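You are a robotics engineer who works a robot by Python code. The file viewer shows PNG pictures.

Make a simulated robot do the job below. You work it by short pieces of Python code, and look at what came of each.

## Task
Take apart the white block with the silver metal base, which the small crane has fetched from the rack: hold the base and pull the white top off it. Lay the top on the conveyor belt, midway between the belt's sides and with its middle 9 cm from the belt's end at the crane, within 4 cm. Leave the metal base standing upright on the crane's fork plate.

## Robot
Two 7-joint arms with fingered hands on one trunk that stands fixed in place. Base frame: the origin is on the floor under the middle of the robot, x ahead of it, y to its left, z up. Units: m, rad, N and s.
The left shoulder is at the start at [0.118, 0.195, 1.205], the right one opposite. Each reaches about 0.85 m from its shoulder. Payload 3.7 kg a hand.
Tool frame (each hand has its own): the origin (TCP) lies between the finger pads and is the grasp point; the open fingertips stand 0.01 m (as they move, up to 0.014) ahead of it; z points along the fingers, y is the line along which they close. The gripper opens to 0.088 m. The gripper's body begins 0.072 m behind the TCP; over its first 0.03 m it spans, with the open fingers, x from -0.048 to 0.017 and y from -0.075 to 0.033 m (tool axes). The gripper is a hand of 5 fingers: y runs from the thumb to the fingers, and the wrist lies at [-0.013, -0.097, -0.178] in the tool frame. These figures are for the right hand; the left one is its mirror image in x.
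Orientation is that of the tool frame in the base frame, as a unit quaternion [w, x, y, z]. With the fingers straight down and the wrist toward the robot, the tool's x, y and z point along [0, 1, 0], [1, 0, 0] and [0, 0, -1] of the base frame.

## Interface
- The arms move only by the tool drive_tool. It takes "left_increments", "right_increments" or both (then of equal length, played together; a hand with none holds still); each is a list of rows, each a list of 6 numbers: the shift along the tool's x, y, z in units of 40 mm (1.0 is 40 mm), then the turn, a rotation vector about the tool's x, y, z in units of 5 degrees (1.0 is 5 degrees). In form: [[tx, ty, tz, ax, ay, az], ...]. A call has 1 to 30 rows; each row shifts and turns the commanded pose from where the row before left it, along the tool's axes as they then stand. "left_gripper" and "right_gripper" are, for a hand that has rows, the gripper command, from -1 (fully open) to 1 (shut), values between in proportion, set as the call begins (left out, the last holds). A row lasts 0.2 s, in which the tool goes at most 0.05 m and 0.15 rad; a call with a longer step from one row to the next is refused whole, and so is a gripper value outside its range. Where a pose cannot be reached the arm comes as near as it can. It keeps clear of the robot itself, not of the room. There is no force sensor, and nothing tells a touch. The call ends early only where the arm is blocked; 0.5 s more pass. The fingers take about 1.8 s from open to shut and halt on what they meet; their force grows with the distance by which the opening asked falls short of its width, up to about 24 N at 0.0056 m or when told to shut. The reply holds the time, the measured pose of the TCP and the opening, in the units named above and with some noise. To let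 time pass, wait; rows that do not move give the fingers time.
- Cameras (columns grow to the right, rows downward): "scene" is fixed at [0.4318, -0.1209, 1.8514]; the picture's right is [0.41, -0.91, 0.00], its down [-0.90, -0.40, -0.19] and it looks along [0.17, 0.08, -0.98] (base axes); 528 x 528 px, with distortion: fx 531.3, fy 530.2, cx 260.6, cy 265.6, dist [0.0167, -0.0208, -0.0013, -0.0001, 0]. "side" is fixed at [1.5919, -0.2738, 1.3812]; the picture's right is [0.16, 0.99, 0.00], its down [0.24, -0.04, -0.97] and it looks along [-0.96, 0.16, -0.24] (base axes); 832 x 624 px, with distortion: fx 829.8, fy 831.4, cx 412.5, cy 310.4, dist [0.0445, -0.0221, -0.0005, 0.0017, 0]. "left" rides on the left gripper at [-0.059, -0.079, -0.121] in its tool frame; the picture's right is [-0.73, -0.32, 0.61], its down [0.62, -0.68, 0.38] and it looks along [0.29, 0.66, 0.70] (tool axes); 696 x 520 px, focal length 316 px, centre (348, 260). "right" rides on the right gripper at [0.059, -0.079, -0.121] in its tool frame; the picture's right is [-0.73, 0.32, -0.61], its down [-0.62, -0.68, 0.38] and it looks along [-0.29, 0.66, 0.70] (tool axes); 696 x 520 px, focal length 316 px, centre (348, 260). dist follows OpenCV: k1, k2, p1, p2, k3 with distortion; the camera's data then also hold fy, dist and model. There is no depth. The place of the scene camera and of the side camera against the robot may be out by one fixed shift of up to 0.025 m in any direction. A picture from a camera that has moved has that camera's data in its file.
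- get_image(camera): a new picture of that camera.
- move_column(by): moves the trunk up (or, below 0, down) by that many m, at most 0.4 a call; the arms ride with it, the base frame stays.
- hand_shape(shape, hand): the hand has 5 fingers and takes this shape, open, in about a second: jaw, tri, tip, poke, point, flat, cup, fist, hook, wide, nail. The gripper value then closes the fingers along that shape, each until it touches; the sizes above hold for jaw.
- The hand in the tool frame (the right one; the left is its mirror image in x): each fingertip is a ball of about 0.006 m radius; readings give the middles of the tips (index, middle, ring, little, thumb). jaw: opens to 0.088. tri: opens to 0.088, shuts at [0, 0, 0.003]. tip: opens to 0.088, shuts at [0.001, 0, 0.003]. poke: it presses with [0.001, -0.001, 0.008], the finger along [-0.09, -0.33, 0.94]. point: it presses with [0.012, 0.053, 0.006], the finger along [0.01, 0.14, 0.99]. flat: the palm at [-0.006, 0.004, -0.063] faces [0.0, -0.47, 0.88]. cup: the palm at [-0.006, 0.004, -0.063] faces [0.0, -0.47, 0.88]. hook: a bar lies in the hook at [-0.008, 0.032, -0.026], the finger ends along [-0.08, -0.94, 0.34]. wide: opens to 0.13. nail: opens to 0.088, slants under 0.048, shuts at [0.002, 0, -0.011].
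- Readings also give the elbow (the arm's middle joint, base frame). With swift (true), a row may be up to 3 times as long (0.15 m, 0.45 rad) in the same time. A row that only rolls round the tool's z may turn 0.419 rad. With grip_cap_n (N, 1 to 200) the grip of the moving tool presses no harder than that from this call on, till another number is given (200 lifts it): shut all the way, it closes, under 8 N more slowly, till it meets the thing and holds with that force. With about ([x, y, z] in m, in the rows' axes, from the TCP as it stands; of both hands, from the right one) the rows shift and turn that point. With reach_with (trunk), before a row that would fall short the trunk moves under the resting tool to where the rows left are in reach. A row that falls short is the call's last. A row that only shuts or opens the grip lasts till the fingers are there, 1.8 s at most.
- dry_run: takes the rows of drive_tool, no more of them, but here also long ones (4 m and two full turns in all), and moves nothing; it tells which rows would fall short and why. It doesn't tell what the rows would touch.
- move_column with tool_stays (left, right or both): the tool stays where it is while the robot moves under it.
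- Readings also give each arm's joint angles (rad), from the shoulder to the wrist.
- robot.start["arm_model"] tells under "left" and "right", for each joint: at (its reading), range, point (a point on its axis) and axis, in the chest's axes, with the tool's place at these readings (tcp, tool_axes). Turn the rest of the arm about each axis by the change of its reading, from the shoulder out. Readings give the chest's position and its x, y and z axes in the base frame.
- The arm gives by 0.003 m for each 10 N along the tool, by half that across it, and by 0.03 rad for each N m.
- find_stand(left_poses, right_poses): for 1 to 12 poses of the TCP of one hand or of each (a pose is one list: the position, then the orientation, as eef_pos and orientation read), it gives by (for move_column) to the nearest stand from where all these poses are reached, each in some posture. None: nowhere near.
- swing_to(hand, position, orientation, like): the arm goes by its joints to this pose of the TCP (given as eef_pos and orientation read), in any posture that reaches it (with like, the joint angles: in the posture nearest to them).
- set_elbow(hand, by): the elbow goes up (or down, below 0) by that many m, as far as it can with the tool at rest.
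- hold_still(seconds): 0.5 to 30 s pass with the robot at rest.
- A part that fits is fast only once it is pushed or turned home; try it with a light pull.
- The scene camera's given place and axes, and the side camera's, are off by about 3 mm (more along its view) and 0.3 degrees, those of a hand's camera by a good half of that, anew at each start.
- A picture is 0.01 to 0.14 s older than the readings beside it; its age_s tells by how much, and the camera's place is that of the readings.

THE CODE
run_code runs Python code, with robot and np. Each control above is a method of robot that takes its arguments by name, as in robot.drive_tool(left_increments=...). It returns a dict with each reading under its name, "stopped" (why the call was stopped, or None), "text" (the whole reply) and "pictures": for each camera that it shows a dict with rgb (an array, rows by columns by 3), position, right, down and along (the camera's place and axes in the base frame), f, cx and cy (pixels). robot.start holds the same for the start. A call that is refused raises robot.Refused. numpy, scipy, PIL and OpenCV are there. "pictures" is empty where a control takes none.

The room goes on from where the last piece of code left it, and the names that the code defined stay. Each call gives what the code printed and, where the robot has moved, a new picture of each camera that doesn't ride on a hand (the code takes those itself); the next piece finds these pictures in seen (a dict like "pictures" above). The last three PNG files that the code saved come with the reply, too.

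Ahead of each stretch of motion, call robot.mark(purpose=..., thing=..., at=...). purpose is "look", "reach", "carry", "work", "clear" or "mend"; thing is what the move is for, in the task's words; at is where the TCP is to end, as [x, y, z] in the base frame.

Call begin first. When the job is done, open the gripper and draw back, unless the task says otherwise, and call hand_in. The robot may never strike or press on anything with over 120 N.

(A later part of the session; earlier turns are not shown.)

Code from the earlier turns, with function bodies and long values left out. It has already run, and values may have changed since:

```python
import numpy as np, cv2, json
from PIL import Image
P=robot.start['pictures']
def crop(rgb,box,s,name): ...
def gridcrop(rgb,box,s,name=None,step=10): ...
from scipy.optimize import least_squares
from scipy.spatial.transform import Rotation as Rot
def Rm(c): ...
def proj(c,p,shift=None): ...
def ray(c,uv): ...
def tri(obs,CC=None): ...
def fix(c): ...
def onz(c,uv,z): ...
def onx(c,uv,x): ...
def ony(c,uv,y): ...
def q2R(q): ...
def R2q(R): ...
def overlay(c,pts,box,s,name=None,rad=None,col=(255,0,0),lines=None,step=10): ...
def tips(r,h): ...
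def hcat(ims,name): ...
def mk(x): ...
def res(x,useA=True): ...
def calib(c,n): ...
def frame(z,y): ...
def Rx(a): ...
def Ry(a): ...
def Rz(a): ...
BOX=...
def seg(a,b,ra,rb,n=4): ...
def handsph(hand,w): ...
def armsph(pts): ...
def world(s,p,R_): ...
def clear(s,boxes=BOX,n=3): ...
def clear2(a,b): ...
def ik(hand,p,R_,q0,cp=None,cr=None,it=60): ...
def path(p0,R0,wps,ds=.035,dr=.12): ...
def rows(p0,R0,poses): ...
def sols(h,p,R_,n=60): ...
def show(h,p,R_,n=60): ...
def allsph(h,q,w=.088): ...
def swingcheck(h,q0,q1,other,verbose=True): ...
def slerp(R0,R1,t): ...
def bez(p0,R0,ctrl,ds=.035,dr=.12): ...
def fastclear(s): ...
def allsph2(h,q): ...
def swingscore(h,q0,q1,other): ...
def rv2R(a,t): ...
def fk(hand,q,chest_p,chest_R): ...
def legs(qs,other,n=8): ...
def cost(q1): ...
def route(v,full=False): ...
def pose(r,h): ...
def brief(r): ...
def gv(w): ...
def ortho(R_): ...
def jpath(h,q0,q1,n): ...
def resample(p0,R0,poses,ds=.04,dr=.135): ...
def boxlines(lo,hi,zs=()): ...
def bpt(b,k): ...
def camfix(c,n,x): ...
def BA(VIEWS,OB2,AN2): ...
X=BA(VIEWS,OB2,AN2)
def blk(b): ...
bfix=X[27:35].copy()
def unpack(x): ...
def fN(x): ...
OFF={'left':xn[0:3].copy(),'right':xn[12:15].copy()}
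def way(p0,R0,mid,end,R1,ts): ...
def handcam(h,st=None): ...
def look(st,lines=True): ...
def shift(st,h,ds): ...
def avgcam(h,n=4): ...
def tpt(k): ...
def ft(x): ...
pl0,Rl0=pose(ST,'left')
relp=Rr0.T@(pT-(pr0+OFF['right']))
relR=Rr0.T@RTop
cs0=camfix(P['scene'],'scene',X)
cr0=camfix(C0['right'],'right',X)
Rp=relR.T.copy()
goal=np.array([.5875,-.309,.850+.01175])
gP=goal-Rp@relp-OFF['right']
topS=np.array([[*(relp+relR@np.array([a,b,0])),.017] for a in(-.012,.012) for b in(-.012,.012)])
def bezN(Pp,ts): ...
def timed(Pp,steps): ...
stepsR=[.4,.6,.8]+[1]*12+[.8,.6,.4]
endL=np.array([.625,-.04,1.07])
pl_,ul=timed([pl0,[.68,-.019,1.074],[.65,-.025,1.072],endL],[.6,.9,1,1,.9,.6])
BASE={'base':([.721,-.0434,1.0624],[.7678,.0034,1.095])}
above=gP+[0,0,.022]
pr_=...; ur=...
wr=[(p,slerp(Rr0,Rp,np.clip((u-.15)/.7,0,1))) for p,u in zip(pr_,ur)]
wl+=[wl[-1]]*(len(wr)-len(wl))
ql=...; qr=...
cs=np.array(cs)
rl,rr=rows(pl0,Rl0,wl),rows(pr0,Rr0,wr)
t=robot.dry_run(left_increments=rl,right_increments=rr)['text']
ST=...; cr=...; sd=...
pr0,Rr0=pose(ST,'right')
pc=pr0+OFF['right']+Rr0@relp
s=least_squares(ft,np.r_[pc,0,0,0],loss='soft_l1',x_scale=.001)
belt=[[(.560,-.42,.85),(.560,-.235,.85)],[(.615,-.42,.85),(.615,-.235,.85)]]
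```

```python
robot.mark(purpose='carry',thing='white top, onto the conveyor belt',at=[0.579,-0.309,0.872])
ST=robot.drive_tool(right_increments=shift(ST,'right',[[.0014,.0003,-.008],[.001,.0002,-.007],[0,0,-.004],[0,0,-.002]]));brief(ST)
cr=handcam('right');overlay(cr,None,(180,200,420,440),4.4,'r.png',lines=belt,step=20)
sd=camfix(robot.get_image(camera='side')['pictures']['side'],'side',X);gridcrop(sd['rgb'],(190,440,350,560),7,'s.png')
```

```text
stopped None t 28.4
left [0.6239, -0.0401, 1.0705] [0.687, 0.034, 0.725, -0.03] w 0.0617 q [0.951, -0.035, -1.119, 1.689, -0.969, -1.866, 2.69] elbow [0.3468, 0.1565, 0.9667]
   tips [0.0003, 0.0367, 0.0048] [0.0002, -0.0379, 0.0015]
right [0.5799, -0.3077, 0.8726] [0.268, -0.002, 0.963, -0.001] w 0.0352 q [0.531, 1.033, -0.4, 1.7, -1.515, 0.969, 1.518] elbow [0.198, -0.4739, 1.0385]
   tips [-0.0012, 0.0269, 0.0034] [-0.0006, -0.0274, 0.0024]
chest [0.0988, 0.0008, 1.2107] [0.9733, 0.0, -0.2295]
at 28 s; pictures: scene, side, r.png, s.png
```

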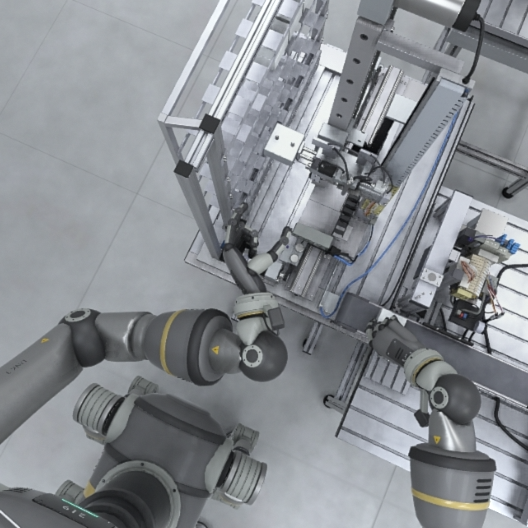

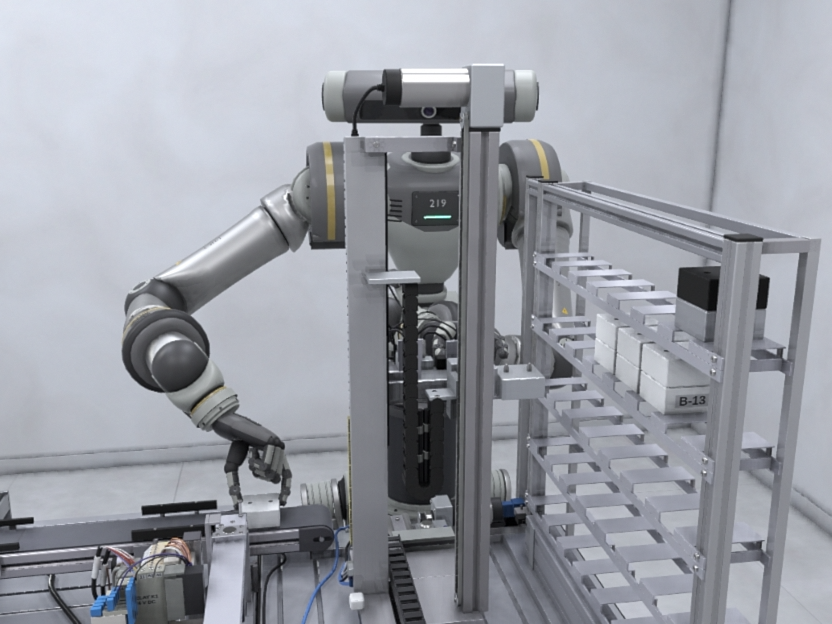

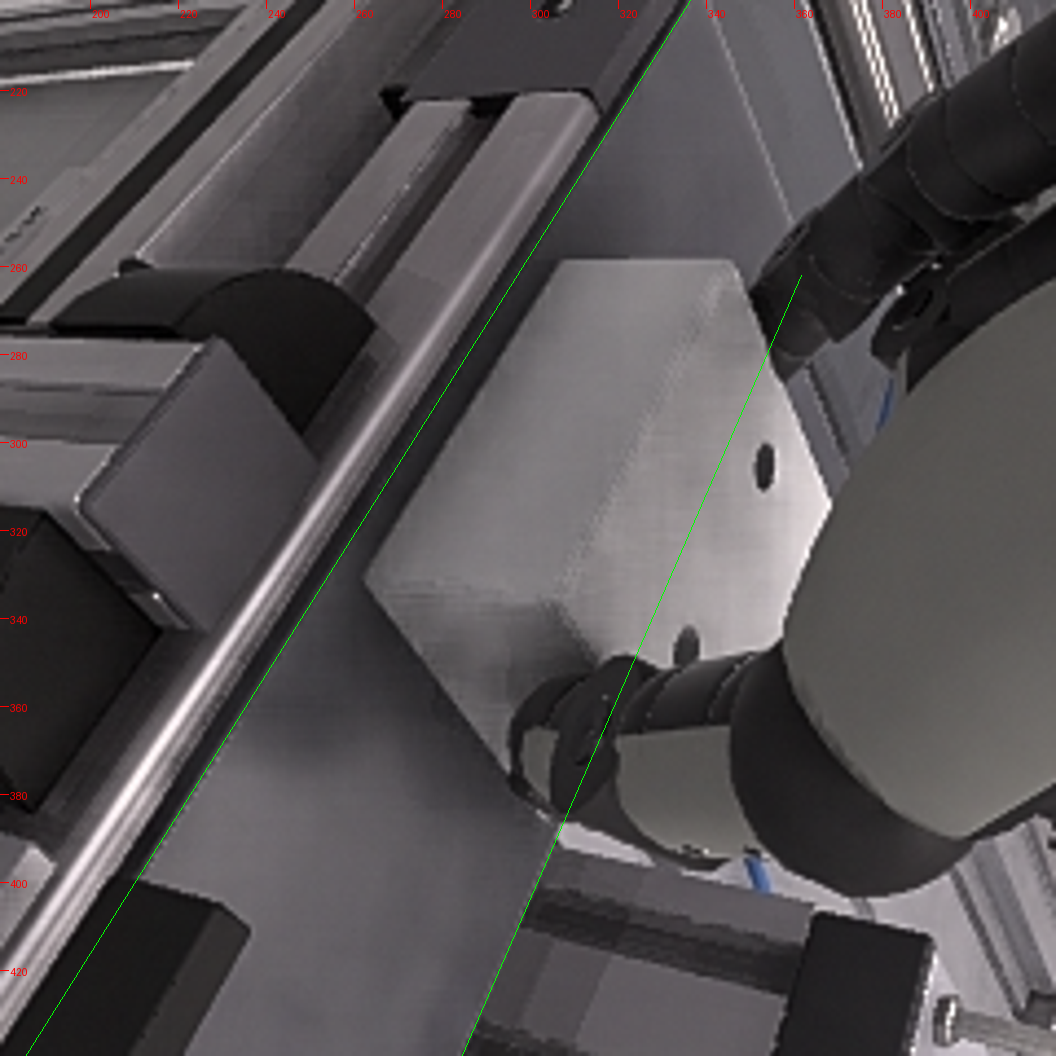

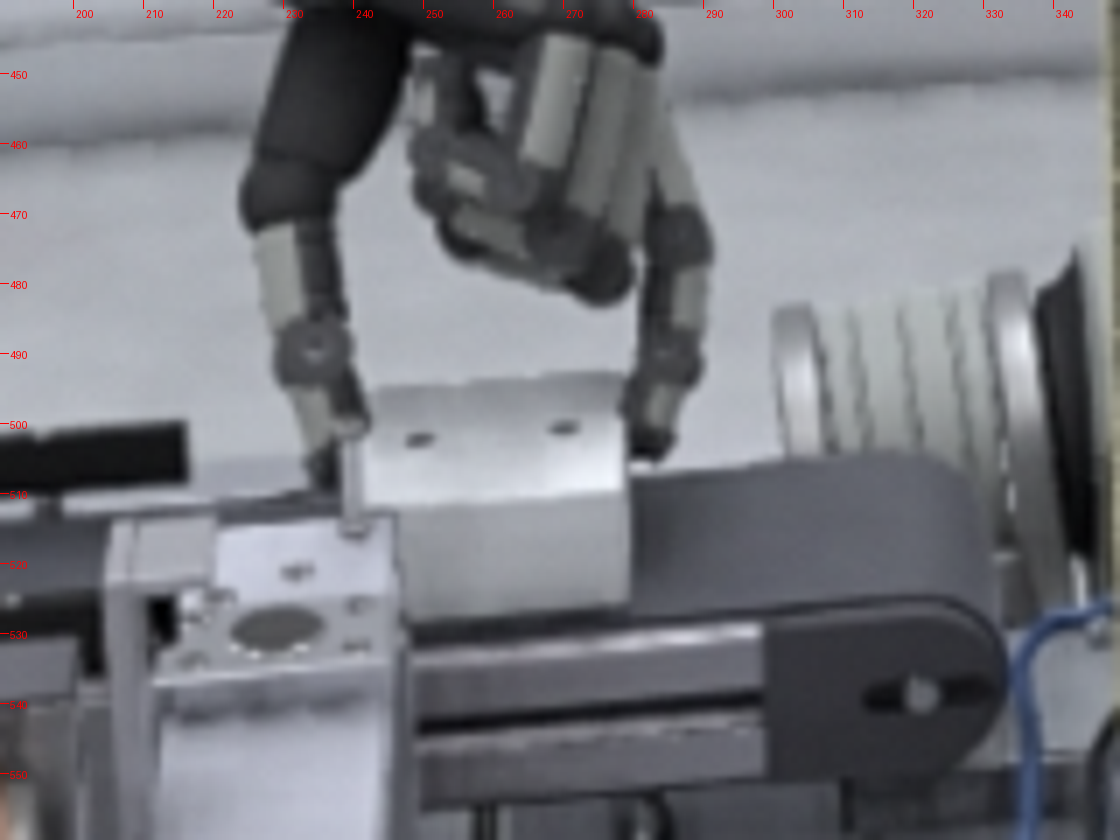

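```python
robot.mark(purpose='clear',thing='white top on the conveyor belt',at=[0.55,-0.309,0.985])
rr=shift(ST,'right',[[0,0,0],[0,0,0],[-.002,0,.010],[-.005,0,.022],[-.008,0,.03],[-.009,0,.03],[-.006,0,.02]])
print(robot.dry_run(right_increments=rr)['text'].split('\n')[0])
ST=robot.drive_tool(right_increments=rr,right_gripper=-.85,left_increments=[[0.]*6]*len(rr),left_gripper=-1.0);brief(ST)
cr=handcam('right');cl=handcam('left')
sd=camfix(robot.get_image(camera='side')['pictures']['side'],'side',X)
hcat([gridcrop(sd['rgb'],(210,460,350,570),6),overlay(sd,None,(480,330,570,420),7,lines=blk(bfix))],'s.png')
overlay(cr,None,(60,170,420,500),3,'r.png',lines=belt,step=20)
overlay(cl,None,(330,230,560,430),4.5,'l.png',lines=blk(bfix),step=20)
```

```text
every row is in reach
stopped None t 35.1
left [0.6239, -0.04, 1.0704] [0.687, 0.034, 0.725, -0.03] w 0.08 q [0.953, -0.035, -1.119, 1.691, -0.97, -1.866, 2.69] elbow [0.3453, 0.1566, 0.9628]
   tips [0.0006, 0.048, 0.0015] [-0.0001, -0.0493, 0.0003]
right [0.5492, -0.3091, 0.9837] [0.268, -0.002, 0.963, -0.001] w 0.0805 q [0.522, 1.236, -0.251, 1.936, -1.407, 1.038, 1.724] elbow [0.1811, -0.5098, 1.0984]
   tips [-0.0002, 0.0473, 0.0027] [0.0005, -0.0484, 0.0022]
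chest [0.0991, 0.0008, 1.2103] [0.973, 0.0, -0.2306]
at 36 s; pictures: scene, side, s.png, r.png, l.png
```

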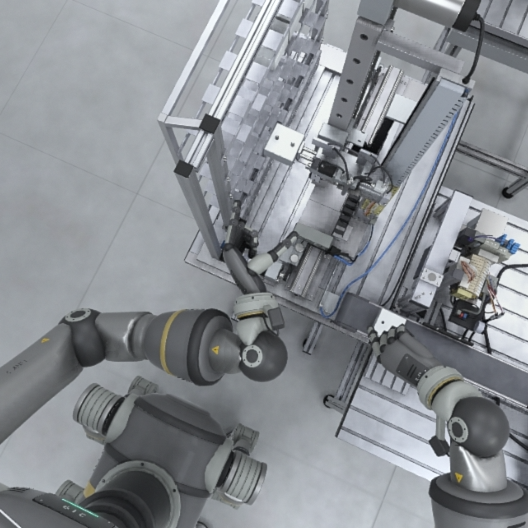

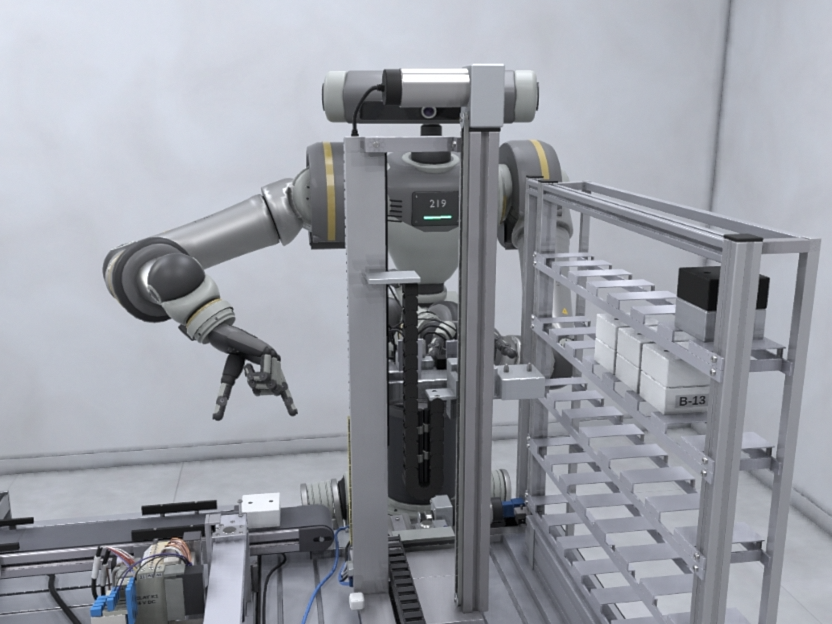

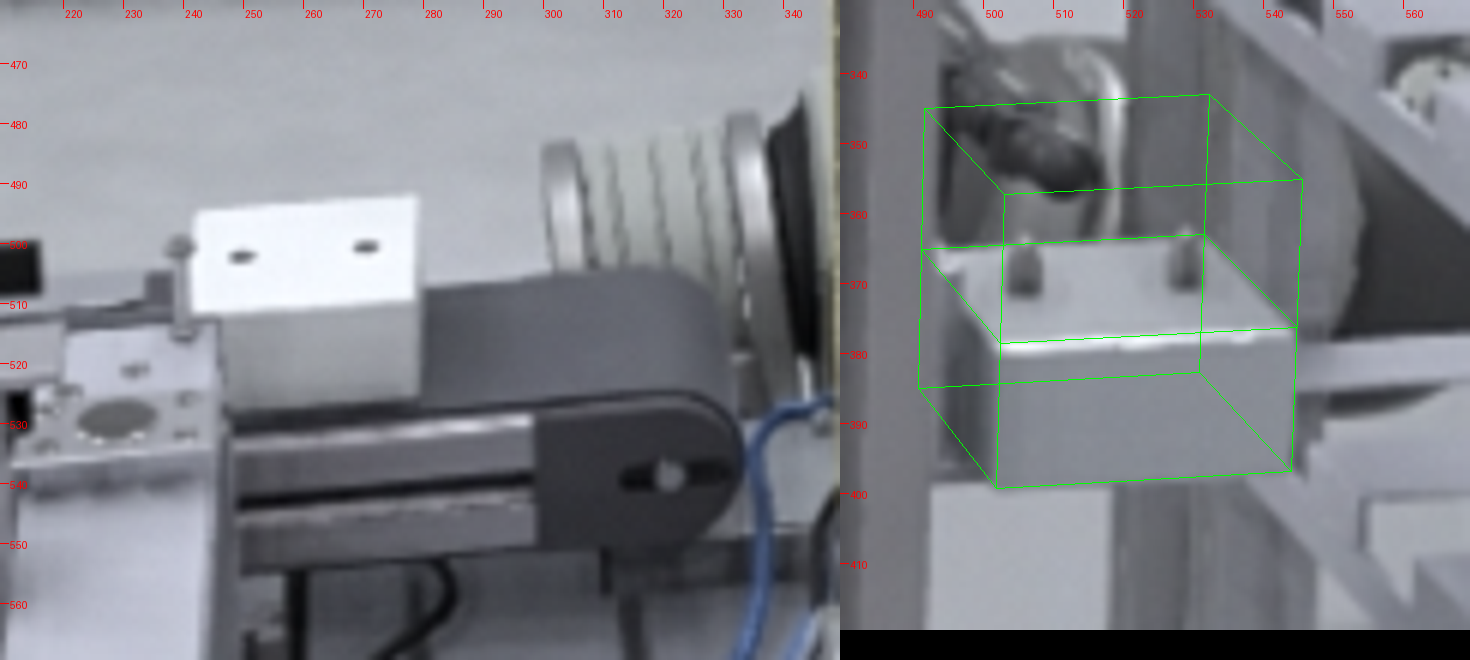

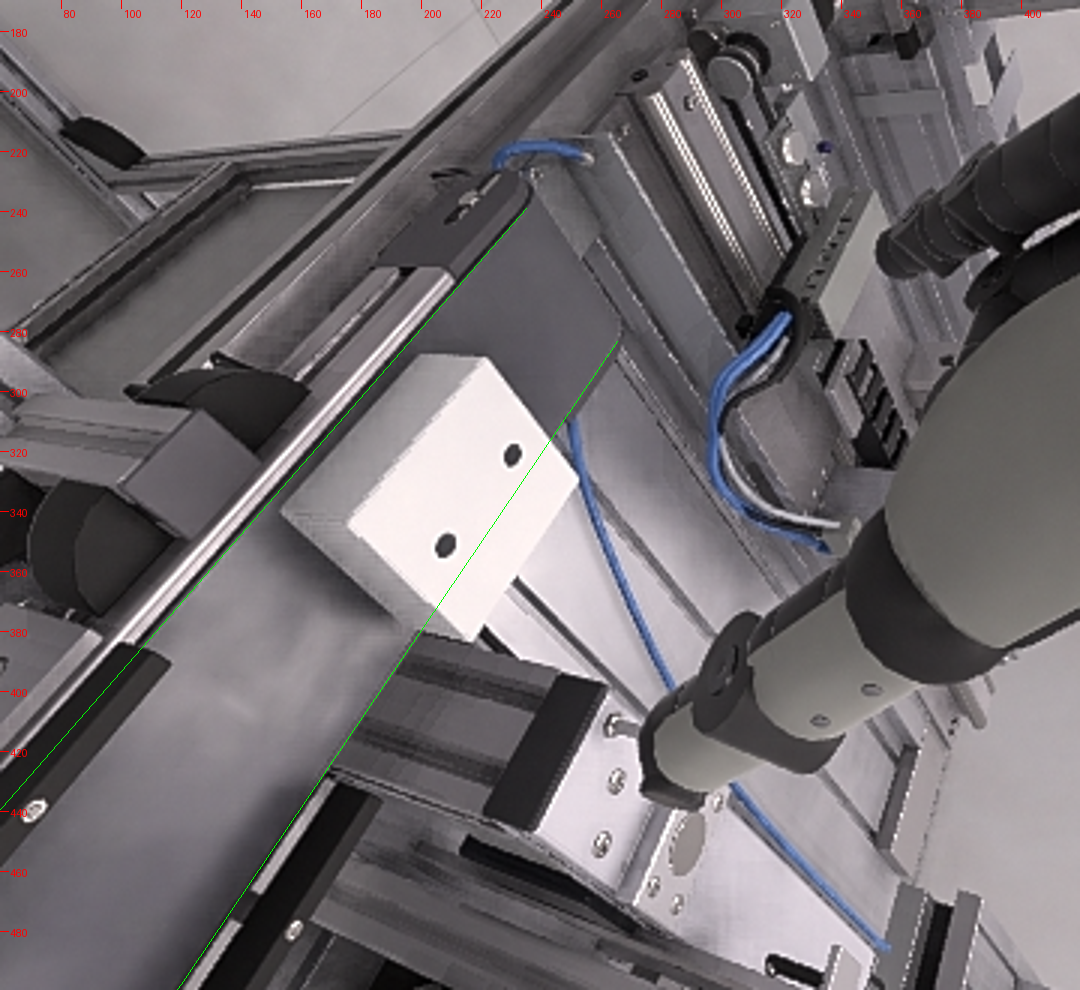

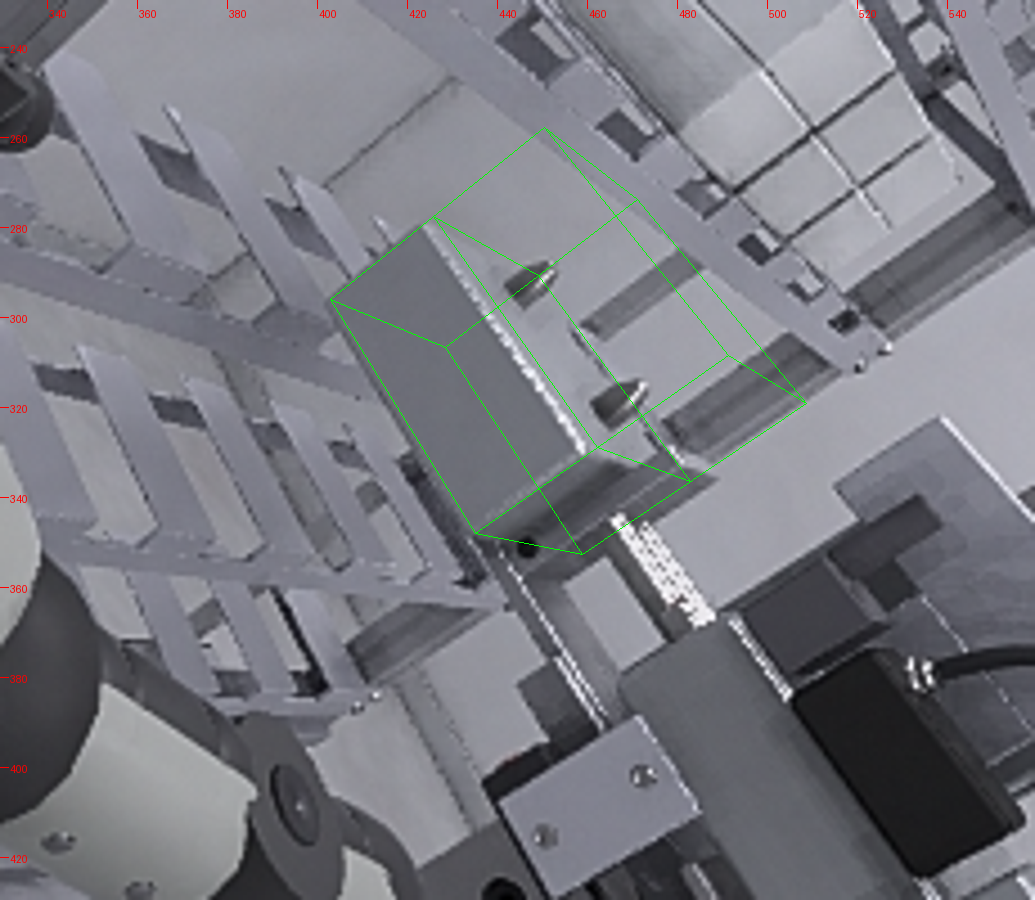

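```python
CC={'r':cr,'s':sd}
a=tri({'r':(230.5,321.2),'s':(270.5,500.5)},CC);b=tri({'r':(208,351.3),'s':(249.7,502)},CC);m=(a[0]+b[0])/2
print(a,b);print('middle',m,'from belt end',-.217-m[1],'off centre line',m[0]-.5875)
d=np.abs(sd['rgb'].astype(int)-P['side']['rgb'].astype(int))[240:620,590:832].mean();print('rack picture change',d)
```

```text
(array([ 0.5869, -0.2964,  0.8745]), {'r': array([ 1.4, -1.8]), 's': array([-1.1,  0.5])}) (array([ 0.586 , -0.3225,  0.8745]), {'r': array([ 1.3, -1.8]), 's': array([-1. ,  0.3])})
middle [ 0.5864 -0.3094  0.8745] from belt end 0.09241934131237703 off centre line -0.0010531692252327973
rack picture change 1.67672901261418
at 36 s; pictures: none, as the robot has not moved
```

Request:
hand_in()

```text
Handed in.
```

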